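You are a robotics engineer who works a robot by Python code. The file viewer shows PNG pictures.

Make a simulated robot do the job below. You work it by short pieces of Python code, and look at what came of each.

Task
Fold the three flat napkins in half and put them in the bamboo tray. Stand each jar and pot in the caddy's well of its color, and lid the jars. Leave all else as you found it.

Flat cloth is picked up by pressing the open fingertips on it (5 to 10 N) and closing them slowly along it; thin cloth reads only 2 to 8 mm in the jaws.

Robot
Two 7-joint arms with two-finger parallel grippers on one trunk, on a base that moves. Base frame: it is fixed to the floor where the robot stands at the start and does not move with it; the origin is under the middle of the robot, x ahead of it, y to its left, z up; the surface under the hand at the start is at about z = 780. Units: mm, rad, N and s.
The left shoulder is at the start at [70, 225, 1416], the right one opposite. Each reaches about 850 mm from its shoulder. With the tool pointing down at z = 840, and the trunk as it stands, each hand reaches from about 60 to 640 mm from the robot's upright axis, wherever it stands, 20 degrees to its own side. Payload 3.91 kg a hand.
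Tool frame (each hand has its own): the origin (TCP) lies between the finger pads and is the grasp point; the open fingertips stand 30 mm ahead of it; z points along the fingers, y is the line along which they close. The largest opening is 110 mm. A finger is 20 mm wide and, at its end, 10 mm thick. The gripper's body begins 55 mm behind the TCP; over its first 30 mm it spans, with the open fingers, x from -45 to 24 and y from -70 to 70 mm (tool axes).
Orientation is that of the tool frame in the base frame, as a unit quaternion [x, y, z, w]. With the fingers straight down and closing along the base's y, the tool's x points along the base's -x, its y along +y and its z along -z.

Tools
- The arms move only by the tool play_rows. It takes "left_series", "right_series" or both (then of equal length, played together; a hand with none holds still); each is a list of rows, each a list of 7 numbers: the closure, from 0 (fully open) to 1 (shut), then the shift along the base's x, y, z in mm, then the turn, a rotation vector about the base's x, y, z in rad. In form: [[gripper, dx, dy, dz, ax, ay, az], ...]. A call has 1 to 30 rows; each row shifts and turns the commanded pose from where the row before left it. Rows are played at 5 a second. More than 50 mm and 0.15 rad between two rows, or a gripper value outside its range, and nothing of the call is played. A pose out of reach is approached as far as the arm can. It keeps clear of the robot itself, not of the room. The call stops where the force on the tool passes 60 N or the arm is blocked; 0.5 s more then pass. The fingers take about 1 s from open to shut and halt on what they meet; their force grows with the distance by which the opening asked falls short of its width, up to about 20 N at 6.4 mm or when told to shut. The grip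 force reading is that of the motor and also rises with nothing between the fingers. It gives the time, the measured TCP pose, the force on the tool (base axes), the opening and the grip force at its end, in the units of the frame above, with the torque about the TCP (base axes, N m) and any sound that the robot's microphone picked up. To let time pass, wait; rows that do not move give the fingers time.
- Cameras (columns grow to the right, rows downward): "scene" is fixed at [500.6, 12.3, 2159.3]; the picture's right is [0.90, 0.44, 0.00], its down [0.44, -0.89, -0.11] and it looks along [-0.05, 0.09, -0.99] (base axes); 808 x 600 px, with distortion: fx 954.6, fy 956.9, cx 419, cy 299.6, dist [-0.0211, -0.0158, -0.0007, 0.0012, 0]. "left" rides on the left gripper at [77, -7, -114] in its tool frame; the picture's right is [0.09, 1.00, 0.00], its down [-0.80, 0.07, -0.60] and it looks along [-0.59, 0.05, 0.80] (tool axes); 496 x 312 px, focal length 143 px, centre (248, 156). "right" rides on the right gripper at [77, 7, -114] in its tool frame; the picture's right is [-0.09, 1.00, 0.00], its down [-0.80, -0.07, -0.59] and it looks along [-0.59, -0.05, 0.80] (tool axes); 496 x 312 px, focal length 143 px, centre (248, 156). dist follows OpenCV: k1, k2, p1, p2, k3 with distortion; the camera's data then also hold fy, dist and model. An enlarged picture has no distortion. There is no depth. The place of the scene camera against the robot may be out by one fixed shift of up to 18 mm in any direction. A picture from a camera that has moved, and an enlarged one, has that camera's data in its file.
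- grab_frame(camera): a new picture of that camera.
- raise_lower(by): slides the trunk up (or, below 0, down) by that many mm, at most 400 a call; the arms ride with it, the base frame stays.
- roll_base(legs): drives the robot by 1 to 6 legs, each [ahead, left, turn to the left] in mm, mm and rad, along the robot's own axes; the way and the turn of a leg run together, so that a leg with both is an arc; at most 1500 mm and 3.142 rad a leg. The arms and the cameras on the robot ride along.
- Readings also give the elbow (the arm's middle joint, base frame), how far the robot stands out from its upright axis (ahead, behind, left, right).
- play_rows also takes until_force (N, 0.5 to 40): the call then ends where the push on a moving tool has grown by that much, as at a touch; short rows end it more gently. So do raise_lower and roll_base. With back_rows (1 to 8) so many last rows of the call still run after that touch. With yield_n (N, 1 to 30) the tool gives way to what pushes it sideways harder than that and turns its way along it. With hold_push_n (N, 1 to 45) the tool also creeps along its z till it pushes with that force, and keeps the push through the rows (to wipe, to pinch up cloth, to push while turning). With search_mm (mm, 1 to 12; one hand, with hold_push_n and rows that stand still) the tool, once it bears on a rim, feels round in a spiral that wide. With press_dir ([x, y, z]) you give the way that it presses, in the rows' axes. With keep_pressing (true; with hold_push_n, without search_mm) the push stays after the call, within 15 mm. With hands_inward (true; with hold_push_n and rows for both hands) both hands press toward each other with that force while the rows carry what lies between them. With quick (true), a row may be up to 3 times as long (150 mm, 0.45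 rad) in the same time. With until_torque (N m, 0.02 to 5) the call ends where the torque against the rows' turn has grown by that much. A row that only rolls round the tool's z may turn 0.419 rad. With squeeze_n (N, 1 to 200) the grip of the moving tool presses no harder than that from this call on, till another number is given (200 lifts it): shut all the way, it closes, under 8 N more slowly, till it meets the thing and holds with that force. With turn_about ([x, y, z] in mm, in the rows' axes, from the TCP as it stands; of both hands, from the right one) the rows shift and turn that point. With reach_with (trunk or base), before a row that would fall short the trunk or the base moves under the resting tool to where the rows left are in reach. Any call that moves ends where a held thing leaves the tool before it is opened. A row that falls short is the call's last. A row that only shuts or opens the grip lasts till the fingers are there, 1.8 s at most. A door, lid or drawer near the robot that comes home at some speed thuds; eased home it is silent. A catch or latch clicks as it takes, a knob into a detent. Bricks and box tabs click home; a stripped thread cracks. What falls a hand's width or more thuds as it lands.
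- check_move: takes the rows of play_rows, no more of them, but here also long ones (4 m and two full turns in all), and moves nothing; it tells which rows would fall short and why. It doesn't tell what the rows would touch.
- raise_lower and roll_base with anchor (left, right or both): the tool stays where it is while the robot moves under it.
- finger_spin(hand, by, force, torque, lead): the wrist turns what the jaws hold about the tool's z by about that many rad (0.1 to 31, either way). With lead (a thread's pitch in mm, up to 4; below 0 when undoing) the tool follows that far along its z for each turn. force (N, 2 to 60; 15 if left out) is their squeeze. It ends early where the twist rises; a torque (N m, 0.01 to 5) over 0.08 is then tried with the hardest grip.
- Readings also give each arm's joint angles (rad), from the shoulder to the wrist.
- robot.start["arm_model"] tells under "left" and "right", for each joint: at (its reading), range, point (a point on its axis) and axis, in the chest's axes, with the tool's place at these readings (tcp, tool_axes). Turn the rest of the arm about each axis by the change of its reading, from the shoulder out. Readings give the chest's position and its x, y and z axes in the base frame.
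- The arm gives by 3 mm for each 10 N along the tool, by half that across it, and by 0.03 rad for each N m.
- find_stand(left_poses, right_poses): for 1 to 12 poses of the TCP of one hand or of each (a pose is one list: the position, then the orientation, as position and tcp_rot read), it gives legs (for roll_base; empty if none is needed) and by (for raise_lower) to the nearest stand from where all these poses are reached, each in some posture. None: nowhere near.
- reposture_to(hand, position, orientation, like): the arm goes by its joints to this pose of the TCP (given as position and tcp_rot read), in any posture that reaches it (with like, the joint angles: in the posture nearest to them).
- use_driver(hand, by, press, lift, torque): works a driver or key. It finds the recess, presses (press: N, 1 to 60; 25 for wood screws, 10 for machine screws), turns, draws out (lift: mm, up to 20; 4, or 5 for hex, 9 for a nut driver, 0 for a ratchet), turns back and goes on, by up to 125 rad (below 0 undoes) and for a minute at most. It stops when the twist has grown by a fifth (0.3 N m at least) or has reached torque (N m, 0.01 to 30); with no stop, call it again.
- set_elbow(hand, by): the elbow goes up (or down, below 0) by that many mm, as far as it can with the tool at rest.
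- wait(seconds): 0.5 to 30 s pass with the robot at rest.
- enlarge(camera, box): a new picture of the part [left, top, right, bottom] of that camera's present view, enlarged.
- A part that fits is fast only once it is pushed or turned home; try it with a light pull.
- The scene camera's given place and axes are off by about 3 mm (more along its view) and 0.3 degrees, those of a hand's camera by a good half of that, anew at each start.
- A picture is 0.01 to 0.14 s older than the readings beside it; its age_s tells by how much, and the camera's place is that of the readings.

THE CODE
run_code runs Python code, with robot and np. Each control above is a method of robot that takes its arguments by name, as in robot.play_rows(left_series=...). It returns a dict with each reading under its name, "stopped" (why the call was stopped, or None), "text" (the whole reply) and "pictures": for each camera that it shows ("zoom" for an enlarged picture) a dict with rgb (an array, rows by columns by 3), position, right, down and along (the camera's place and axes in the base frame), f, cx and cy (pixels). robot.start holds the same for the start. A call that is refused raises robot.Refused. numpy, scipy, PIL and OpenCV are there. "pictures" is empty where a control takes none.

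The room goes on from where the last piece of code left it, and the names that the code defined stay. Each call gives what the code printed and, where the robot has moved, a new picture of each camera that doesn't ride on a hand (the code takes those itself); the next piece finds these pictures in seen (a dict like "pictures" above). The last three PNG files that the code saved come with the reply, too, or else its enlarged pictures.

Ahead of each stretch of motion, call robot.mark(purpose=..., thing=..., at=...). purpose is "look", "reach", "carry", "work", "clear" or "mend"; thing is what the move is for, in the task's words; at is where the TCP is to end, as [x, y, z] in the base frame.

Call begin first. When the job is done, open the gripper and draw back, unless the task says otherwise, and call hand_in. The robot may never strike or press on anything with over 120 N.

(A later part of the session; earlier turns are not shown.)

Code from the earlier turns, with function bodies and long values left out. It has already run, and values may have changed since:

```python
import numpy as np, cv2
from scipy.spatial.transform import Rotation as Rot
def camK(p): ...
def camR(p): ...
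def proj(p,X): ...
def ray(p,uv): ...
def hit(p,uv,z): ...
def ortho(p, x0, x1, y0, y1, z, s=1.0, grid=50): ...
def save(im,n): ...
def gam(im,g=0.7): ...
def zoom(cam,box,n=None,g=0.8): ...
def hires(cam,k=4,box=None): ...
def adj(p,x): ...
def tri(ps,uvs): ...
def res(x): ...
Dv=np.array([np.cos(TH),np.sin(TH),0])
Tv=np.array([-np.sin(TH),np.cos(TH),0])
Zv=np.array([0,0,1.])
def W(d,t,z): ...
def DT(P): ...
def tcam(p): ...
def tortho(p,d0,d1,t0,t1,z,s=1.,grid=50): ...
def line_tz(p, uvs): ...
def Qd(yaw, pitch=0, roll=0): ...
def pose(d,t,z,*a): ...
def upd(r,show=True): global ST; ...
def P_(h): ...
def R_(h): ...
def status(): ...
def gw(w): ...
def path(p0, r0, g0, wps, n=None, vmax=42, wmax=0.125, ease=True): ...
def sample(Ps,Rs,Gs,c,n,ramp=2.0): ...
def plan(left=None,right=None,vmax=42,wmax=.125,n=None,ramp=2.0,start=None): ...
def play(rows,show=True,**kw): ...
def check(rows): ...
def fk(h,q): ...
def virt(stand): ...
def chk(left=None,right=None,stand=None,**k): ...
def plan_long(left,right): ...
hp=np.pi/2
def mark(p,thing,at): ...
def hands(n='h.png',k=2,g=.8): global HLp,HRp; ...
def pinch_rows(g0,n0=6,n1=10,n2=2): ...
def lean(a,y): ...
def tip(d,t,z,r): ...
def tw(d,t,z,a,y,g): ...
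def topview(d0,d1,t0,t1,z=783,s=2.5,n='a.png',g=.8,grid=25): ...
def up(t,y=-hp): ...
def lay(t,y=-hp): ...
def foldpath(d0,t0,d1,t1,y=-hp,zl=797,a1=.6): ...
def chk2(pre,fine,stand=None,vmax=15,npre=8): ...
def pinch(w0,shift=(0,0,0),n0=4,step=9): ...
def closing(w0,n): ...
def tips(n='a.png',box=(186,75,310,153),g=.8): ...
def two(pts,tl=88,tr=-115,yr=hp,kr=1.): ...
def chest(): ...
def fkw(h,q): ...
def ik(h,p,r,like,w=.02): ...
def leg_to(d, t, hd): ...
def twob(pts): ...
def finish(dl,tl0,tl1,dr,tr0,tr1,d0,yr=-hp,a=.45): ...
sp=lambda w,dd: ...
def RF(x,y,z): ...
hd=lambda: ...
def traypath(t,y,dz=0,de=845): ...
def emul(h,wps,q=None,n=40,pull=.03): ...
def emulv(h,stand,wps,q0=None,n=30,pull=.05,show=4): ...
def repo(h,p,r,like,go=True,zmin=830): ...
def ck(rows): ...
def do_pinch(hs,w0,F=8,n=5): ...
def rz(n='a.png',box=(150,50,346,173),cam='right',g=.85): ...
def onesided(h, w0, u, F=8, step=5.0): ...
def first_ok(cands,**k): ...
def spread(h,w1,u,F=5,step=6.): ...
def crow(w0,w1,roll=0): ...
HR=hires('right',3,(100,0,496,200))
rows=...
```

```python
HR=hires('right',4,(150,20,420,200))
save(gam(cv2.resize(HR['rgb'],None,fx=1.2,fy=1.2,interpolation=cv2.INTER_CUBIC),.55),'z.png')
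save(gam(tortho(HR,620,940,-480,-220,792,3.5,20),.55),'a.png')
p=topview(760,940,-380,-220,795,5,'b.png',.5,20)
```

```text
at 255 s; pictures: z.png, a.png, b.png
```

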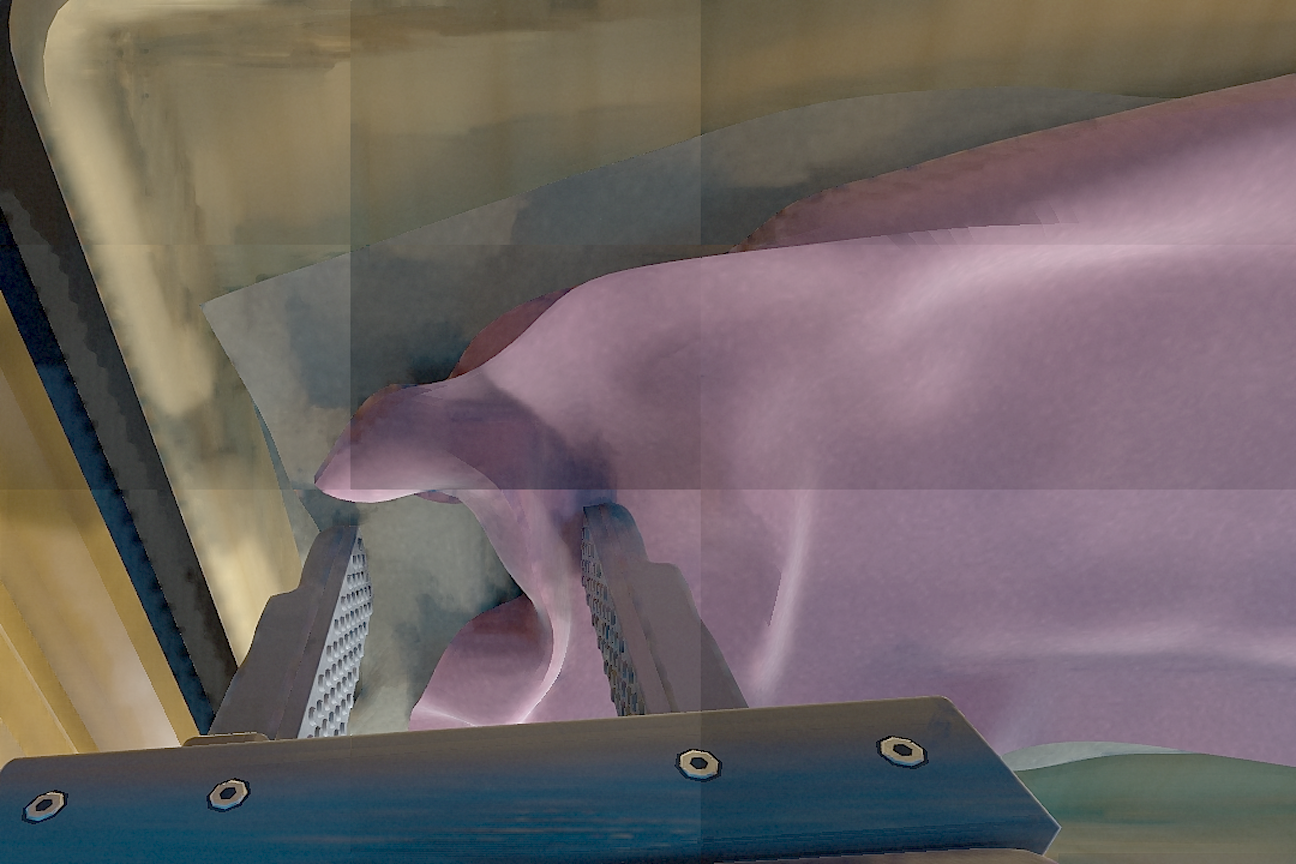

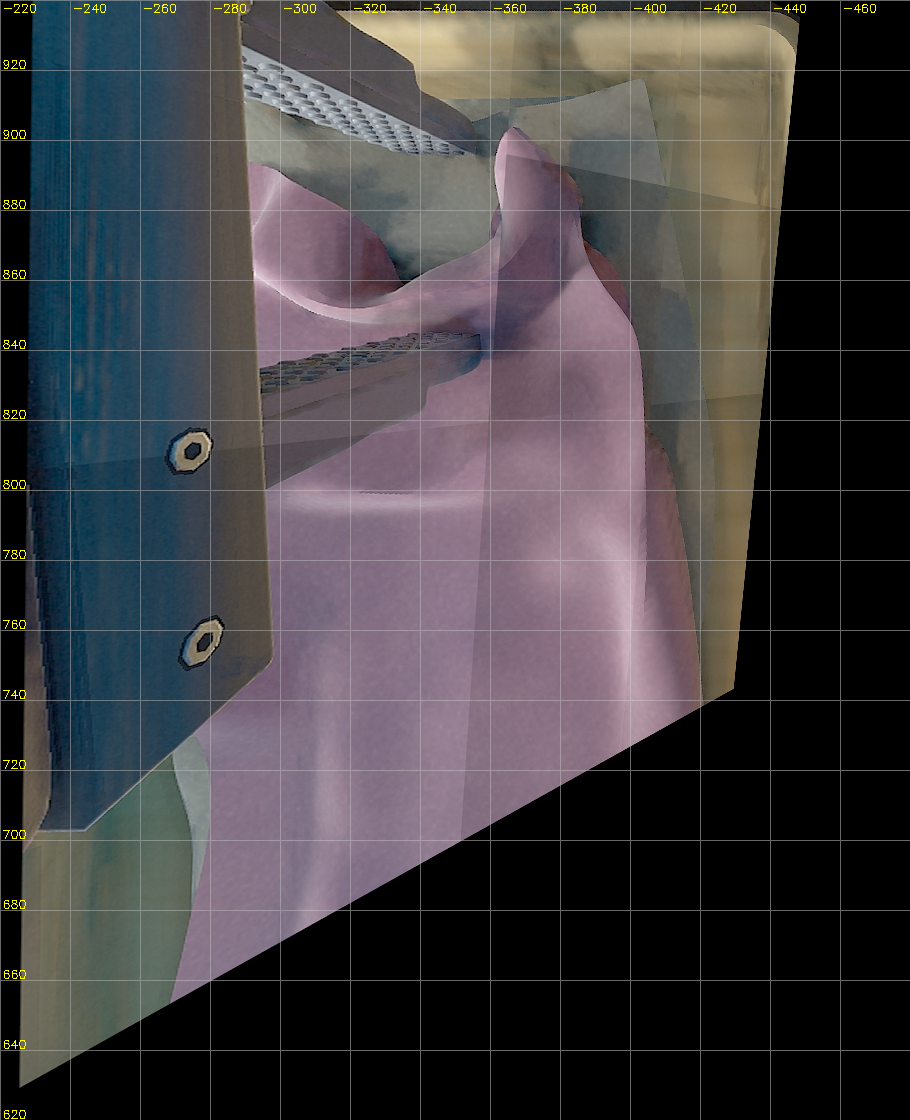

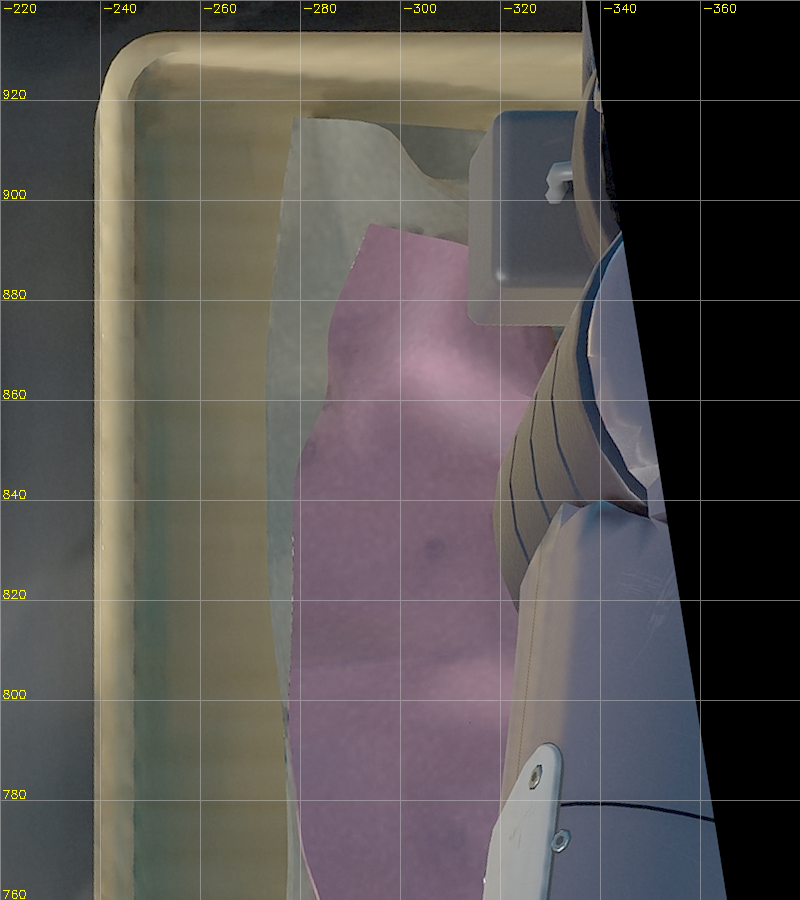

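```python
mark('work','pink napkin',tip(865,-322,790,lean(0,hp)))
rows=first_ok([dict(right=[tw(866,-345,812,.05,hp,gw(50)),tw(855,-332,822,.02,hp,gw(40)),tw(850,-322,814,0,hp,gw(31)),tw(850,-322,793,0,hp,gw(31))])],vmax=13,wmax=.07)
if rows:
    play(rows)
    r=play({'right_series':[[gw(31),0,0,0,0,0,0]]*4},hold_push_n=6)
    z=zoom('right',(166,60,330,163));save(gam(cv2.resize(z['rgb'],None,fx=2.5,fy=2.5,interpolation=cv2.INTER_CUBIC),.6),'z.png')
```

```text
8 every row is in reach
t 257.5 stopped None base dt [217. -22.] head 4.6 chest z 1318.4
  left [590.7 303.2 930. ] yaw -84.9 z [ 0.     0.003 -1.   ] w 44.4 g 0.2 F [-0.5  1.1  0.5] elb [ 249.  244. 1020.] q [-0.12  0.11  0.06  2.03  0.33 -1.92 -1.92]
  right [ 850.5 -321.7  821.5] yaw 90.3 z [ 0.004 -0.005 -1.   ] w 30.8 g 0.1 F [ 3.1 -0.1  1.4] elb [ 499. -263. 1088.] q [ 0.62  0.13  0.2   0.79  0.09 -1.41 -1.81]
t 258.4 stopped None base dt [217. -22.] head 4.6 chest z 1318.5
  left [590.2 303.5 930. ] yaw -84.9 z [ 0.     0.003 -1.   ] w 44.4 g 0.1 F [-0.5  1.4  0.4] elb [ 249.  244. 1020.] q [-0.12  0.11  0.06  2.02  0.33 -1.92 -1.92]
  right [ 850.8 -321.6  818.7] yaw 90.3 z [ 0.006 -0.005 -1.   ] w 30.8 g 0.1 F [ 0.1 -0.9  6. ] elb [ 500. -263. 1089.] q [ 0.62  0.13  0.2   0.77  0.08 -1.4  -1.81]
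at 258 s; pictures: scene, z.png
```

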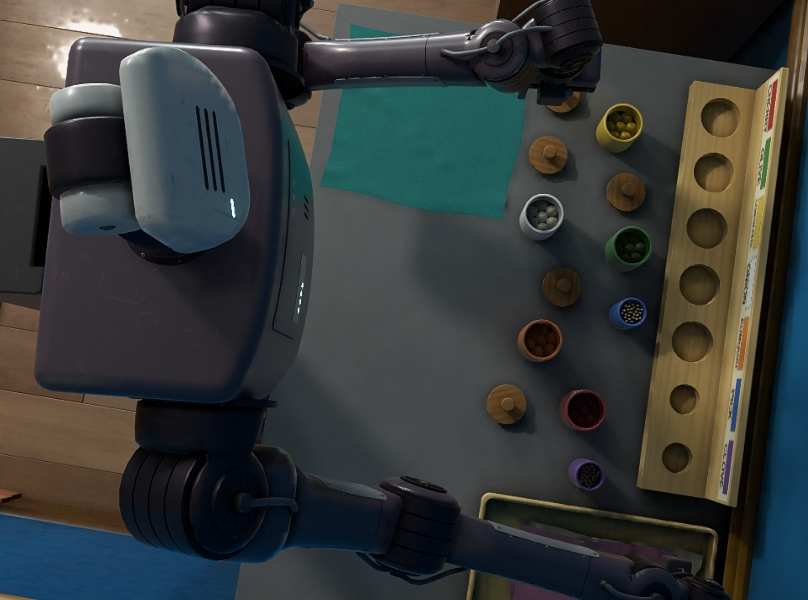

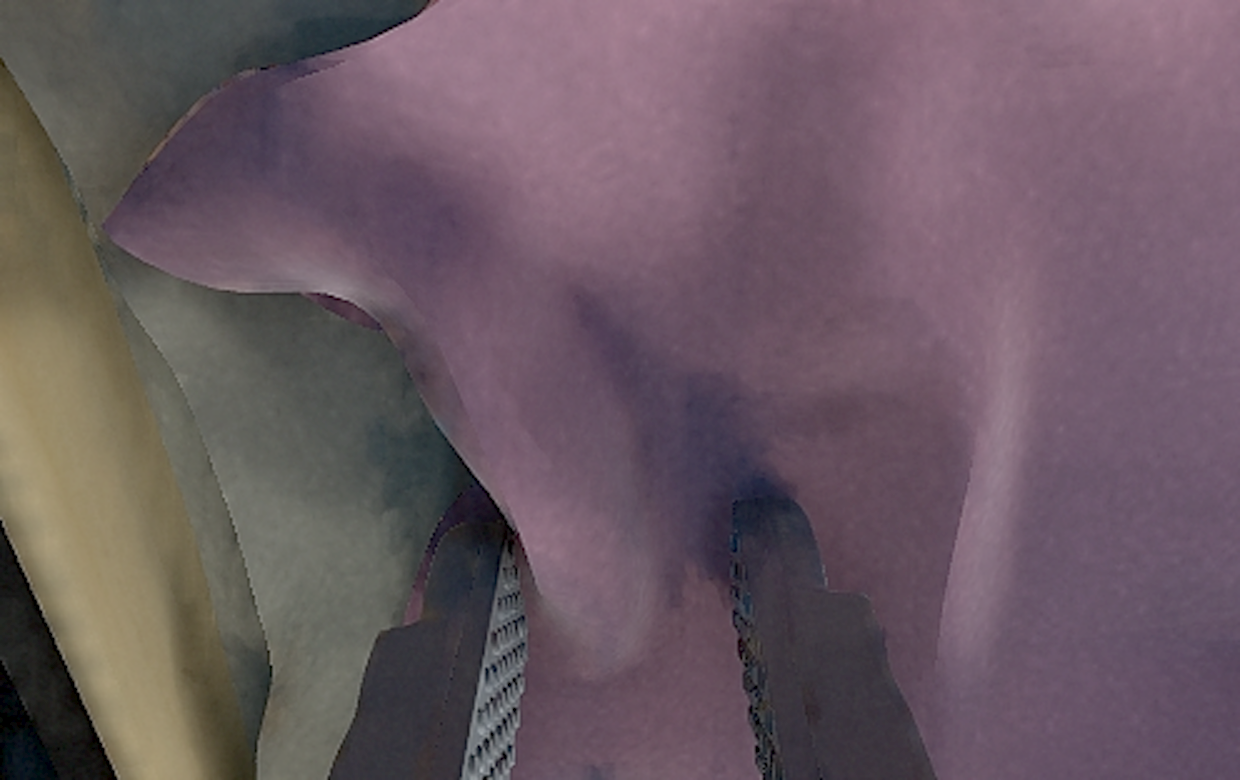

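```python
ws=[31,36,41,46,51,55]
r=play({'right_series':[[gw(b)]+list(map(float,Dv*(b-a)/2))+[0,0,0] for a,b in zip(ws,ws[1:])]+[[gw(55),0,0,0,0,0,0]]},hold_push_n=6)
z=zoom('right',(156,50,340,166));save(gam(cv2.resize(z['rgb'],None,fx=2.5,fy=2.5,interpolation=cv2.INTER_CUBIC),.6),'z.png')
```

```text
t 259.8 stopped None base dt [217. -22.] head 4.6 chest z 1318.4
  left [590.5 303.4 929.9] yaw -84.9 z [ 0.     0.003 -1.   ] w 44.4 g 0.1 F [-0.2  0.9  0.3] elb [ 250.  243. 1020.] q [-0.12  0.11  0.06  2.02  0.33 -1.92 -1.92]
  right [ 862.3 -321.1  818.5] yaw 90.3 z [-0.    -0.003 -1.   ] w 54.5 g 0.0 F [ 0.3 -1.2  5.2] elb [ 516. -264. 1103.] q [ 0.7   0.14  0.19  0.66  0.07 -1.36 -1.8 ]
at 260 s; pictures: scene, z.png
```

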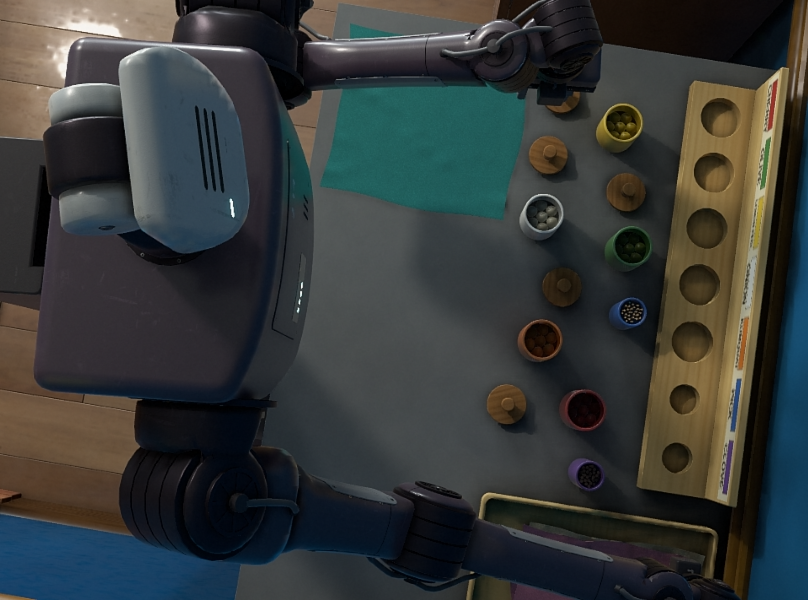

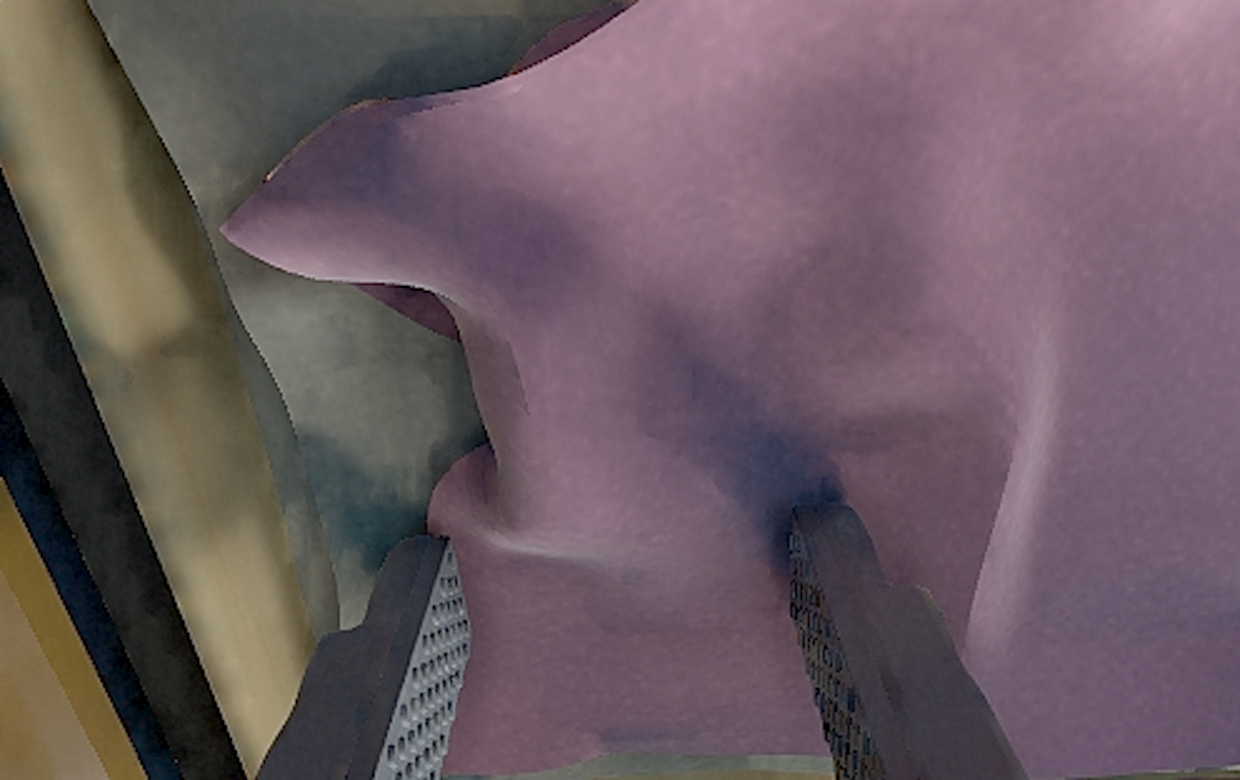

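```python
ym=np.radians(-11)
mark('mend','pink napkin',tip(651,-310,822,lean(0,ym)))
rows=first_ok([dict(right=[tw(858,-321,815,0.02,hp,gw(55)),tw(800,-320,845,.05,1.15,gw(55)),tw(700,-314,845,.03,.3,gw(55)),tw(652,-310,825,0,ym,gw(56))])],vmax=30,wmax=.13)
if rows:
    play(rows)
    HR=hires('right',4,(130,30,370,190))
    save(gam(tortho(HR,600,760,-460,-230,787.5,5,10),.55),'a.png')
    p=topview(600,940,-400,-220,790,3.5,'b.png',.5,20)
```

```text
16 right hand would fall short: row 15, 16 (row 15: the arm would meet the robot's body; short by 9.0 mm and 0.087 rad; another posture of the arm reaches the last pose)
at 260 s; pictures: scene
```

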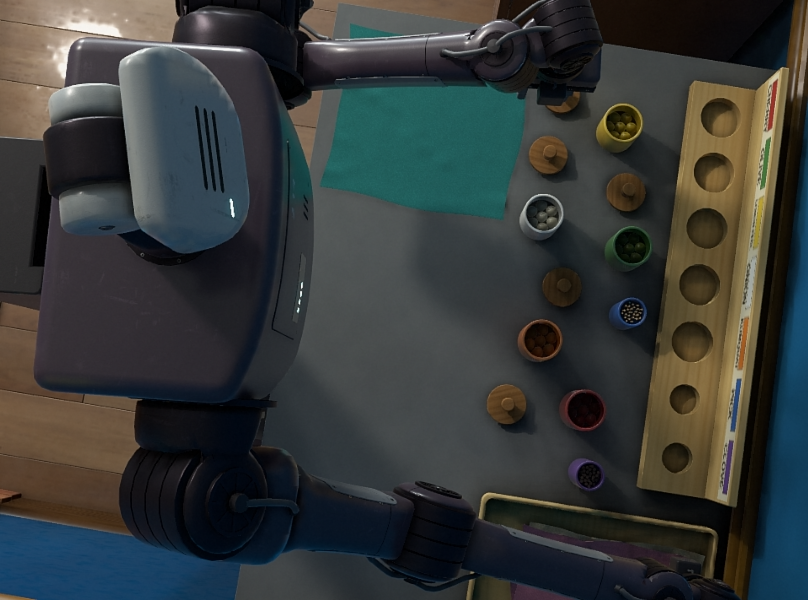

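```python
base_=[tw(858,-321,815,0.02,hp,gw(55)),tw(800,-320,842,.08,1.15,gw(55)),tw(700,-314,838,.14,.3,gw(55)),tw(653,-310,815,.1,ym,gw(56))]
print(ck(plan(right=base_+[tw(651,-310,795,0.02,ym,gw(56)),tw(651,-310,786,0,ym,gw(56)),tw(656,-286,786,0,ym,gw(10))],vmax=30,wmax=.13)))
rows=first_ok([dict(right=base_)],vmax=30,wmax=.13)
if rows:
    play(rows)
    HR=hires('right',4,(130,30,370,190))
    save(gam(tortho(HR,600,760,-460,-230,787.5,5,10),.55),'a.png')
    p=topview(600,940,-400,-220,790,3.5,'b.png',.5,20)
```

```text
every row is in reach
16 every row is in reach
t 263.5 stopped None base dt [217. -22.] head 4.6 chest z 1318.4
  left [590.6 303.4 929.9] yaw -84.9 z [ 0.     0.003 -1.   ] w 44.4 g 0.2 F [-0.9  0.8  0.3] elb [ 250.  244. 1020.] q [-0.12  0.11  0.06  2.02  0.33 -1.92 -1.92]
  right [ 649.3 -310.5  843.2] yaw -11.2 z [ 0.097 -0.006 -0.995] w 54.5 g 0.1 F [ 2.7 -1.4  0.9] elb [ 304. -240. 1018.] q [-0.08  0.    0.11  1.76  1.   -1.58 -0.83]
at 263 s; pictures: scene, a.png, b.png
```

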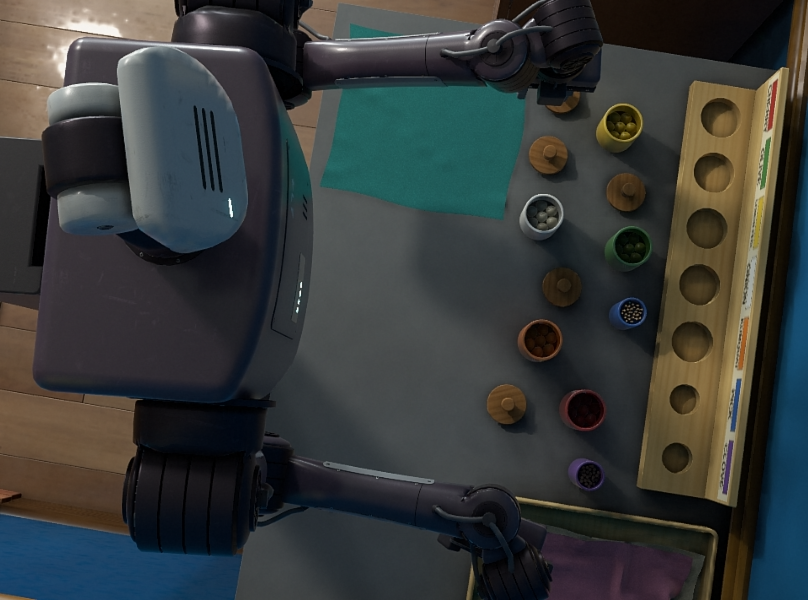

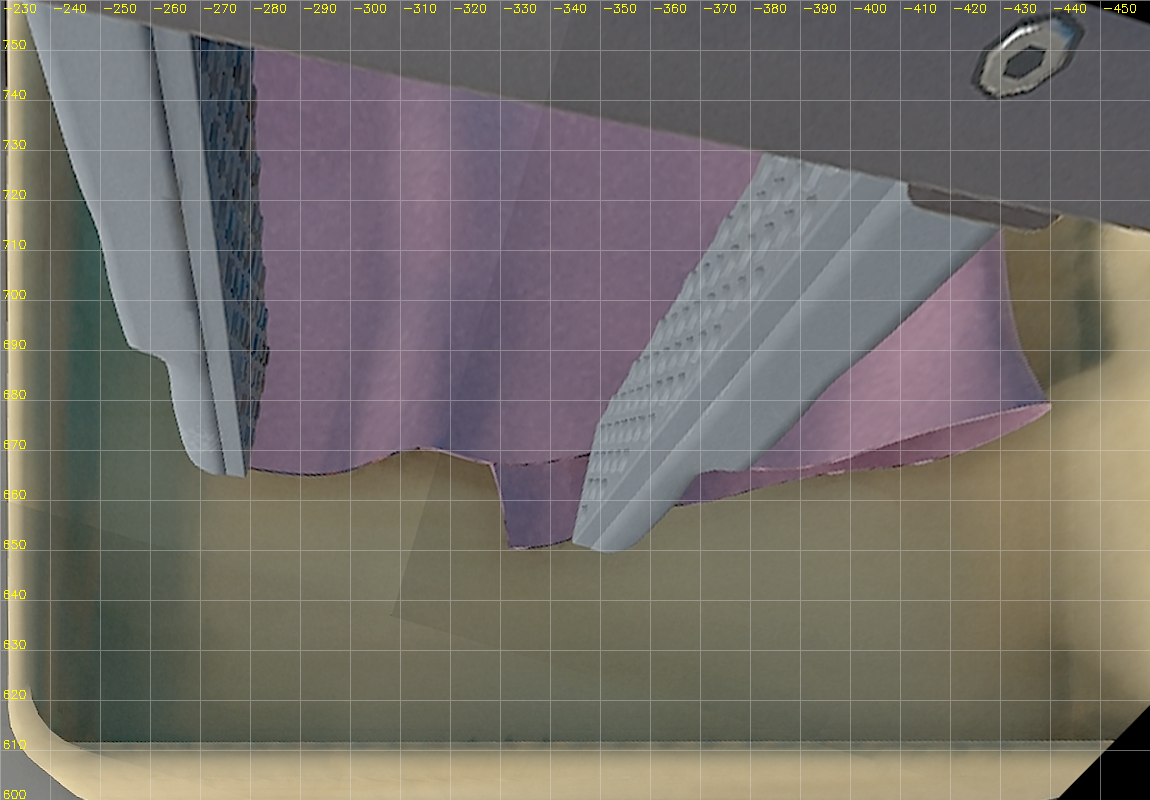

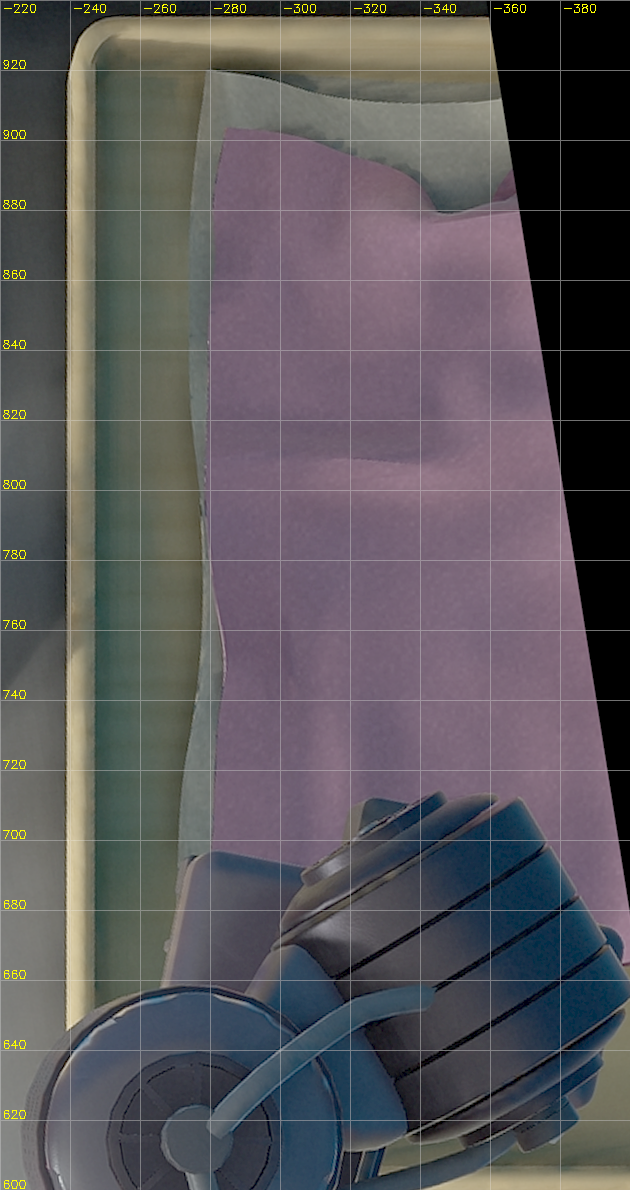

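```python
ym=np.radians(-8)
r_=Qd(ym,0,.012)
mark('mend','pink napkin',W(658,-288,818))
rows=first_ok([dict(right=[(W(655.5,-310,826),r_,gw(55)),(W(655.5,-310,819.5),r_,gw(55))])],vmax=9,wmax=.05)
play(rows)
r=play({'right_series':[[gw(55),0,0,0,0,0,0]]*5},hold_push_n=7)
z=zoom('right',(166,60,330,163));save(gam(cv2.resize(z['rgb'],None,fx=2.5,fy=2.5,interpolation=cv2.INTER_CUBIC),.6),'z.png')
```

```text
5 every row is in reach
t 264.9 stopped None base dt [217. -22.] head 4.6 chest z 1318.4
  left [590.5 303.4 929.9] yaw -84.9 z [ 0.     0.003 -1.   ] w 44.4 g 0.0 F [-0.7  0.6  0.3] elb [ 250.  244. 1020.] q [-0.12  0.11  0.06  2.02  0.33 -1.92 -1.92]
  right [ 655.6 -309.4  819.3] yaw -8.2 z [ 0.     0.018 -1.   ] w 54.5 g 0.1 F [ 0.7 -0.7  1.7] elb [ 325. -243. 1019.] q [-0.01  0.02  0.11  1.61  0.95 -1.62 -0.83]
t 266.0 stopped None base dt [217. -22.] head 4.6 chest z 1318.5
  left [590.2 303.8 929.8] yaw -84.9 z [ 0.     0.003 -1.   ] w 44.4 g 0.1 F [-0.8  0.8  0.3] elb [ 250.  244. 1020.] q [-0.12  0.11  0.06  2.02  0.32 -1.92 -1.92]
  right [ 655.4 -309.3  817.8] yaw -8.2 z [ 0.003  0.014 -1.   ] w 54.5 g 0.1 F [1.5 0.6 7.4] elb [ 325. -241. 1019.] q [-0.01  0.01  0.12  1.6   0.94 -1.61 -0.83]
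at 266 s; pictures: scene, z.png
```

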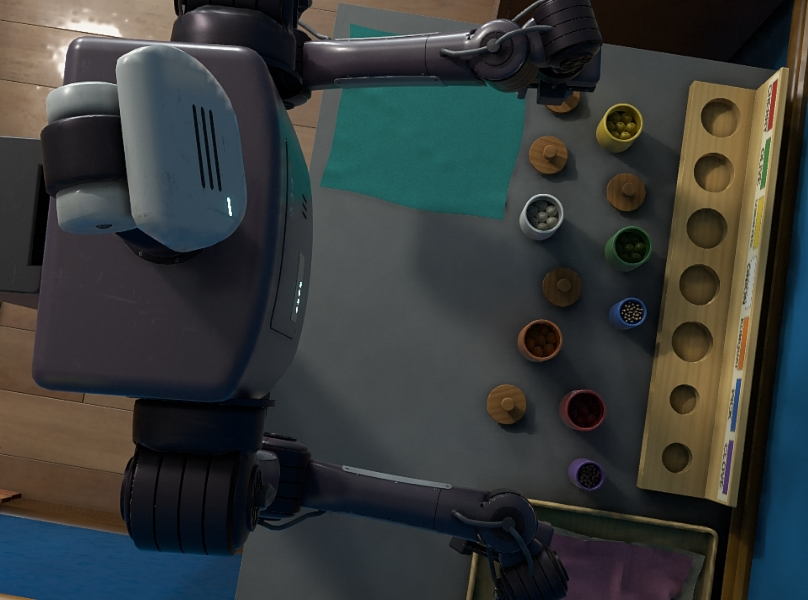

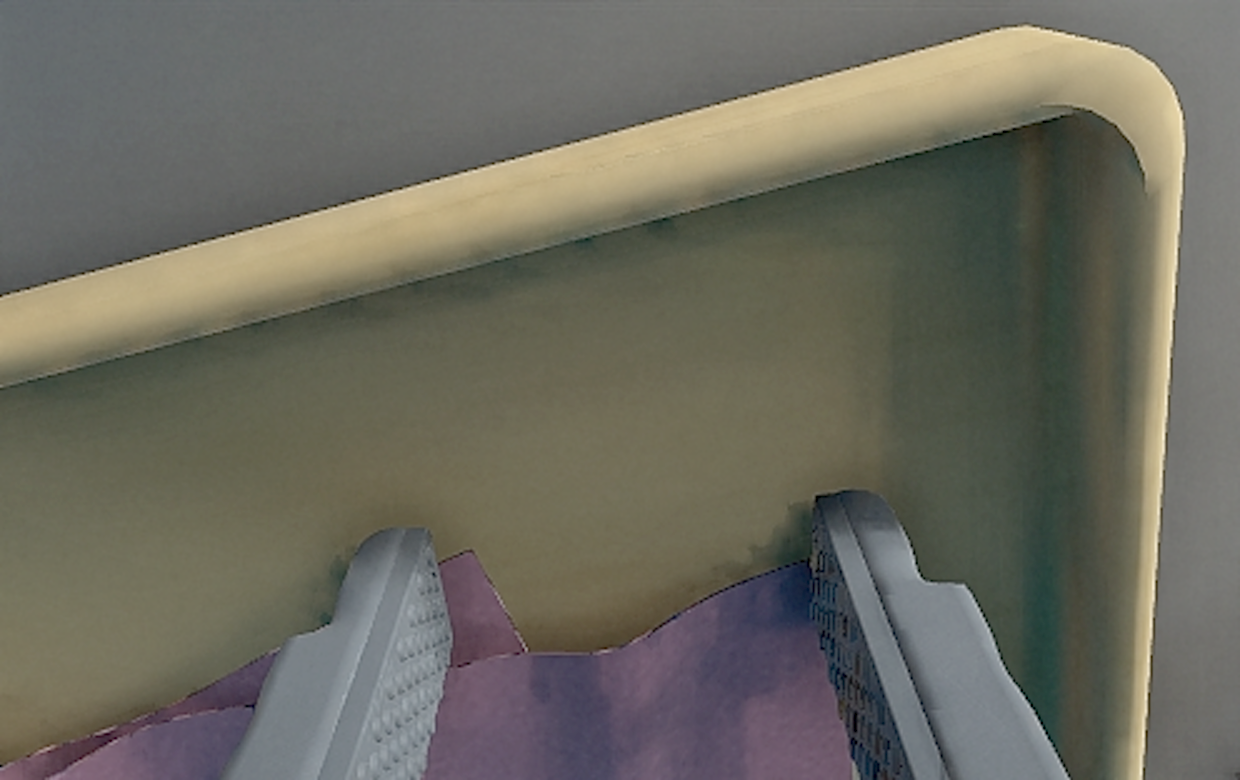

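```python
u=Rot.from_euler('z',ym).apply(Tv);ax=Rot.from_euler('z',ym).apply(Dv)
ws=[55,50,45,40,35,30]
r=play({'right_series':[crow(a,b,.001) for a,b in zip(ws,ws[1:])]},hold_push_n=7)
z=zoom('right',(146,60,330,176));save(gam(cv2.resize(z['rgb'],None,fx=2.5,fy=2.5,interpolation=cv2.INTER_CUBIC),.6),'z.png')
```

```text
t 267.8 stopped None base dt [217. -22.] head 4.6 chest z 1318.4
  left [590.3 303.8 929.7] yaw -84.9 z [ 0.     0.003 -1.   ] w 44.4 g 0.1 F [-1.   0.8  0.5] elb [ 250.  244. 1020.] q [-0.12  0.11  0.06  2.02  0.32 -1.92 -1.92]
  right [ 658.4 -296.8  817.8] yaw -8.2 z [ 0.    0.02 -1.  ] w 30.1 g 0.1 F [1.  0.3 6.9] elb [ 327. -240. 1019.] q [-0.    0.01  0.09  1.6   0.95 -1.61 -0.81]
at 268 s; pictures: scene, z.png
```

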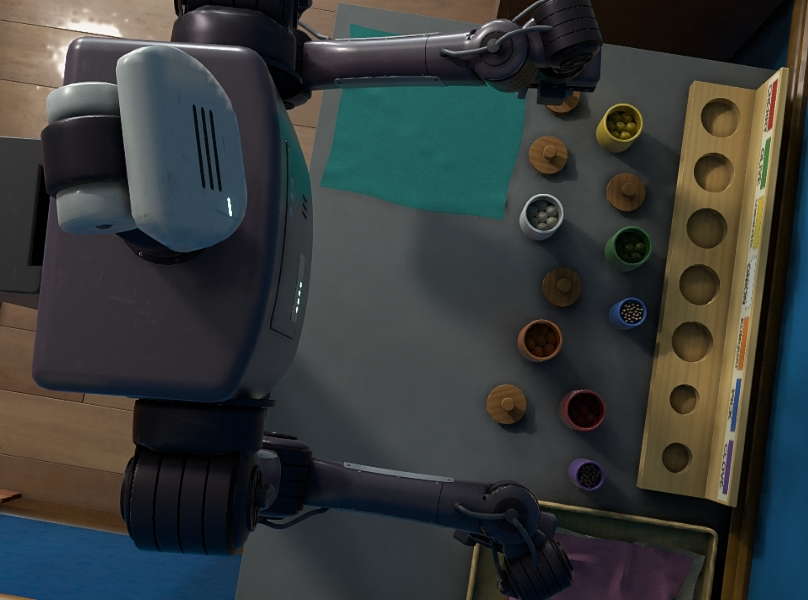

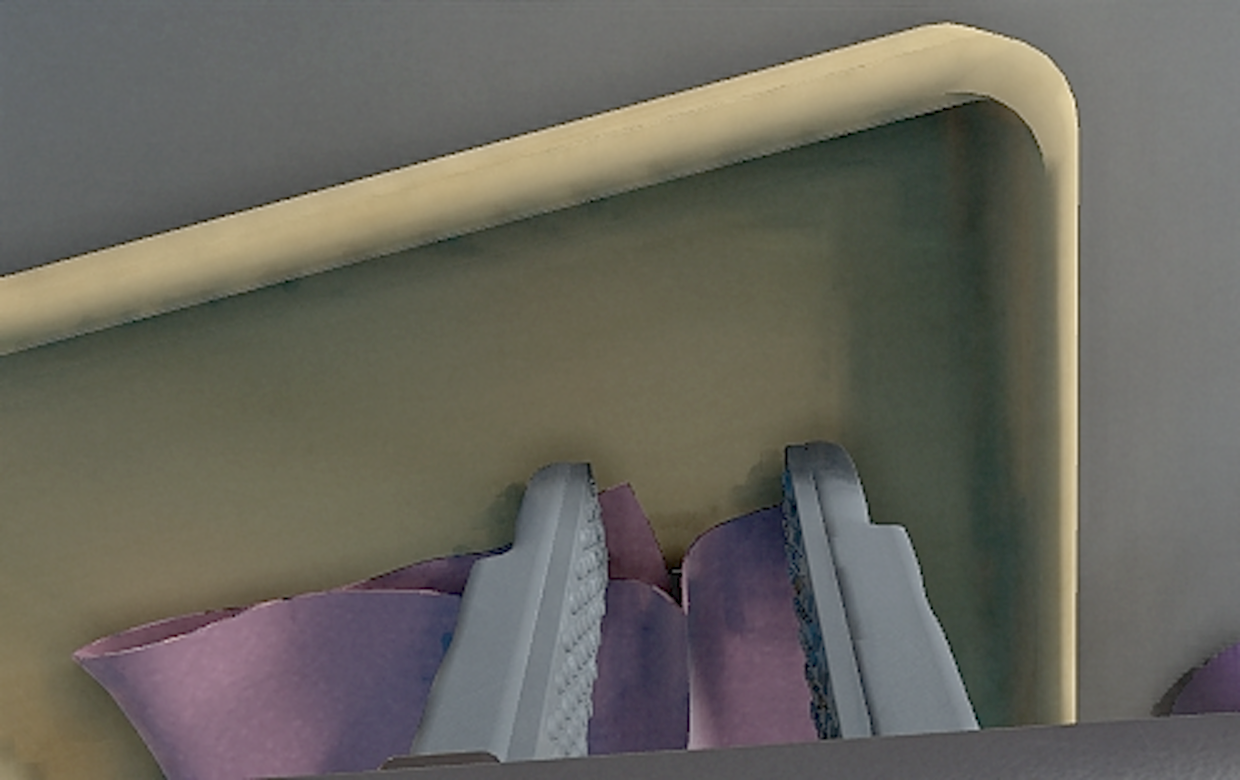

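```python
HR=hires('right',4,(130,60,370,190))
save(gam(tortho(HR,620,760,-450,-240,788,5.5,10),.55),'a.png')
p=topview(640,940,-400,-240,790,4,'b.png',.5,20)
```

```text
at 268 s; pictures: a.png, b.png
```

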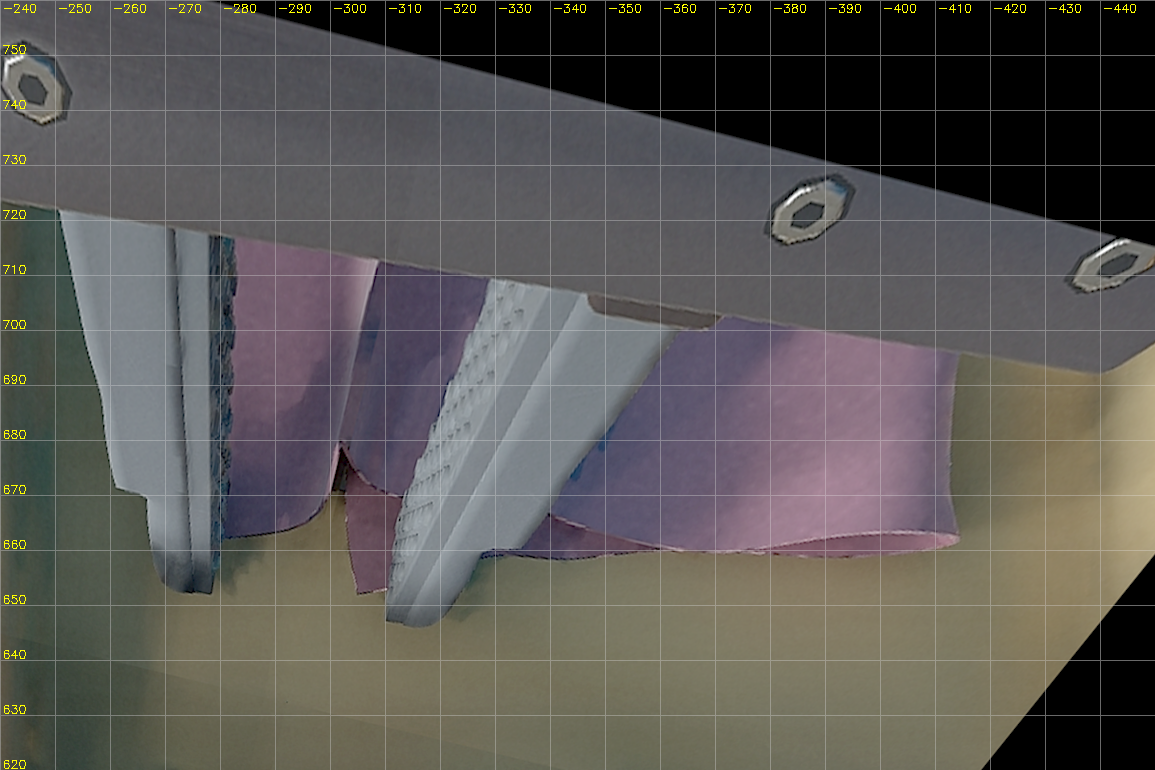

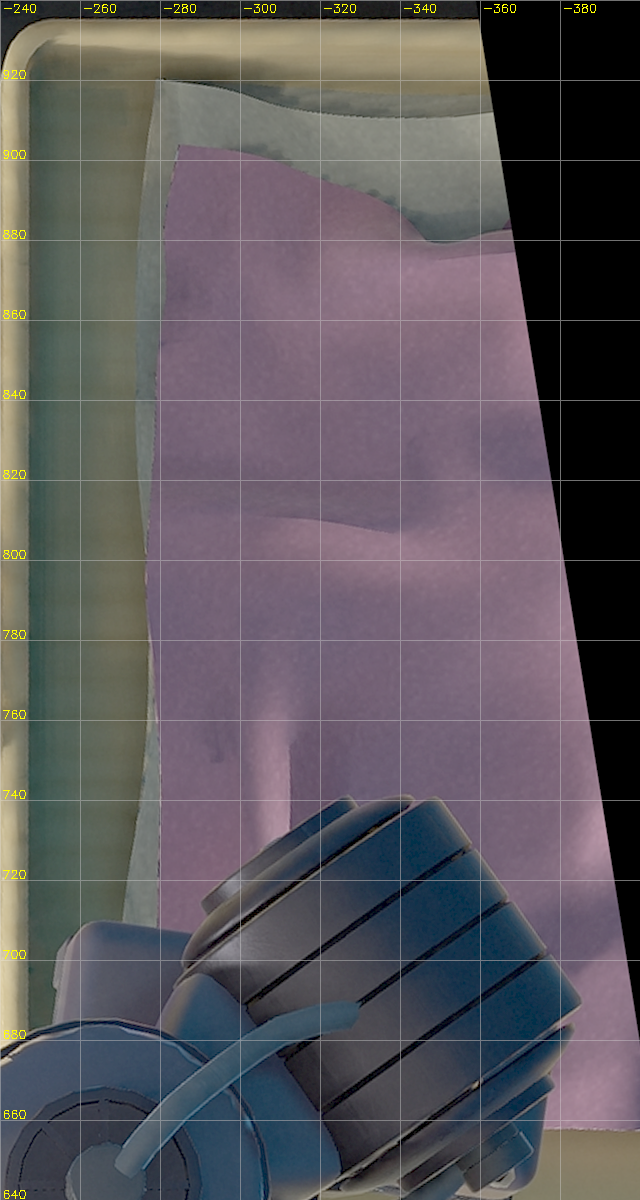

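```python
ym=np.radians(6)
r_=Qd(ym,0,-.01)
mark('mend','pink napkin',W(657,-348,818))
u=Rot.from_euler('z',ym).apply(Tv)
c=W(654,-316,0)-u*25
rows=first_ok([dict(right=[(W(655,-299,834),lean(.05,np.radians(-6)),gw(32)),(W(654,-322,842),lean(.08,0),gw(36)),(c+Zv*832,Qd(ym,.03,-.01),gw(40)),(c+Zv*820,r_,gw(40))])],vmax=12,wmax=.06)
if rows:
    play(rows)
    r=play({'right_series':[[gw(40),0,0,0,0,0,0]]*5},hold_push_n=7)
    z=zoom('right',(156,60,330,170));save(gam(cv2.resize(z['rgb'],None,fx=2.5,fy=2.5,interpolation=cv2.INTER_CUBIC),.6),'z.png')
```

```text
8 every row is in reach
t 269.8 stopped None base dt [217. -22.] head 4.6 chest z 1318.5
  left [590.4 303.5 930. ] yaw -84.9 z [ 0.     0.003 -1.   ] w 44.4 g 0.1 F [-0.9  0.7  0.2] elb [ 250.  244. 1020.] q [-0.12  0.11  0.06  2.02  0.33 -1.92 -1.92]
  right [ 655.8 -341.5  818.1] yaw 6.3 z [ 0.005 -0.009 -1.   ] w 40.2 g 0.0 F [2.2 1.3 3.4] elb [ 323. -246. 1019.] q [-0.02  0.02  0.21  1.61  0.78 -1.6  -1.02]
t 271.1 stopped None base dt [217. -22.] head 4.6 chest z 1318.5
  left [590.2 303.9 929.8] yaw -84.9 z [ 0.     0.003 -1.   ] w 44.4 g 0.1 F [-1.   0.6  0.3] elb [ 251.  244. 1020.] q [-0.12  0.11  0.06  2.02  0.32 -1.92 -1.92]
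  right [ 655.9 -341.4  817.7] yaw 6.2 z [ 0.009 -0.011 -1.   ] w 40.2 g 0.0 F [-0.4 -0.5  9.1] elb [ 323. -245. 1019.] q [-0.02  0.02  0.21  1.61  0.78 -1.59 -1.01]
at 271 s; pictures: scene, z.png
```

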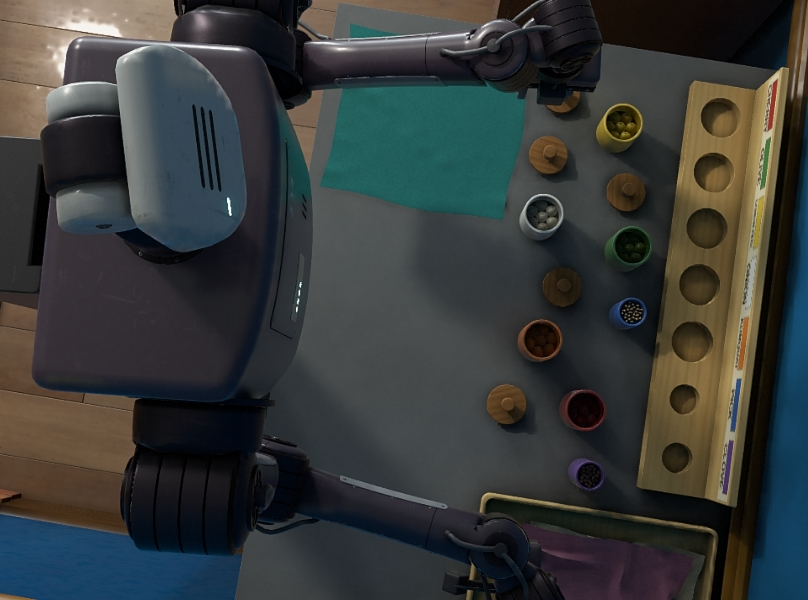

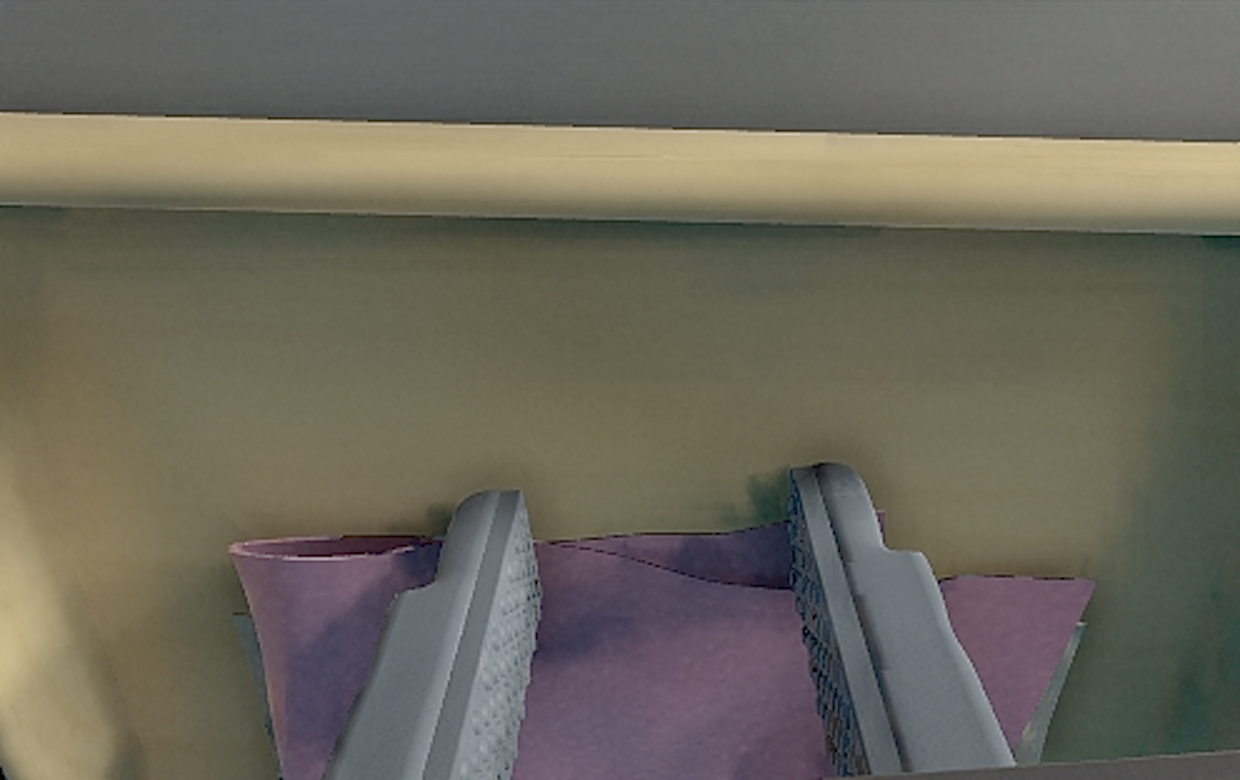

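```python
ws=[40,45,50,55,60,65]
r=play({'right_series':[[gw(b)]+list(map(float,-Tv*.8))+[0,0,0] for a,b in zip(ws,ws[1:])]},hold_push_n=7)
z=zoom('right',(156,60,330,170));save(gam(cv2.resize(z['rgb'],None,fx=2.5,fy=2.5,interpolation=cv2.INTER_CUBIC),.6),'z.png')
save(gam(tortho(z,620,730,-450,-240,788,5.5,10),.55),'a.png')
```

```text
t 273.5 stopped None base dt [217. -22.] head 4.6 chest z 1318.5
  left [590.2 304.1 929.7] yaw -84.9 z [ 0.     0.003 -1.   ] w 44.4 g 0.0 F [-1.   0.9  0.3] elb [ 250.  244. 1020.] q [-0.12  0.11  0.06  2.02  0.32 -1.92 -1.92]
  right [ 655.7 -344.3  817.7] yaw 6.4 z [ 0.009 -0.011 -1.   ] w 64.9 g 0.1 F [3.8 0.8 4.7] elb [ 323. -245. 1019.] q [-0.01  0.02  0.22  1.61  0.78 -1.59 -1.02]
at 274 s; pictures: scene, z.png, a.png
```

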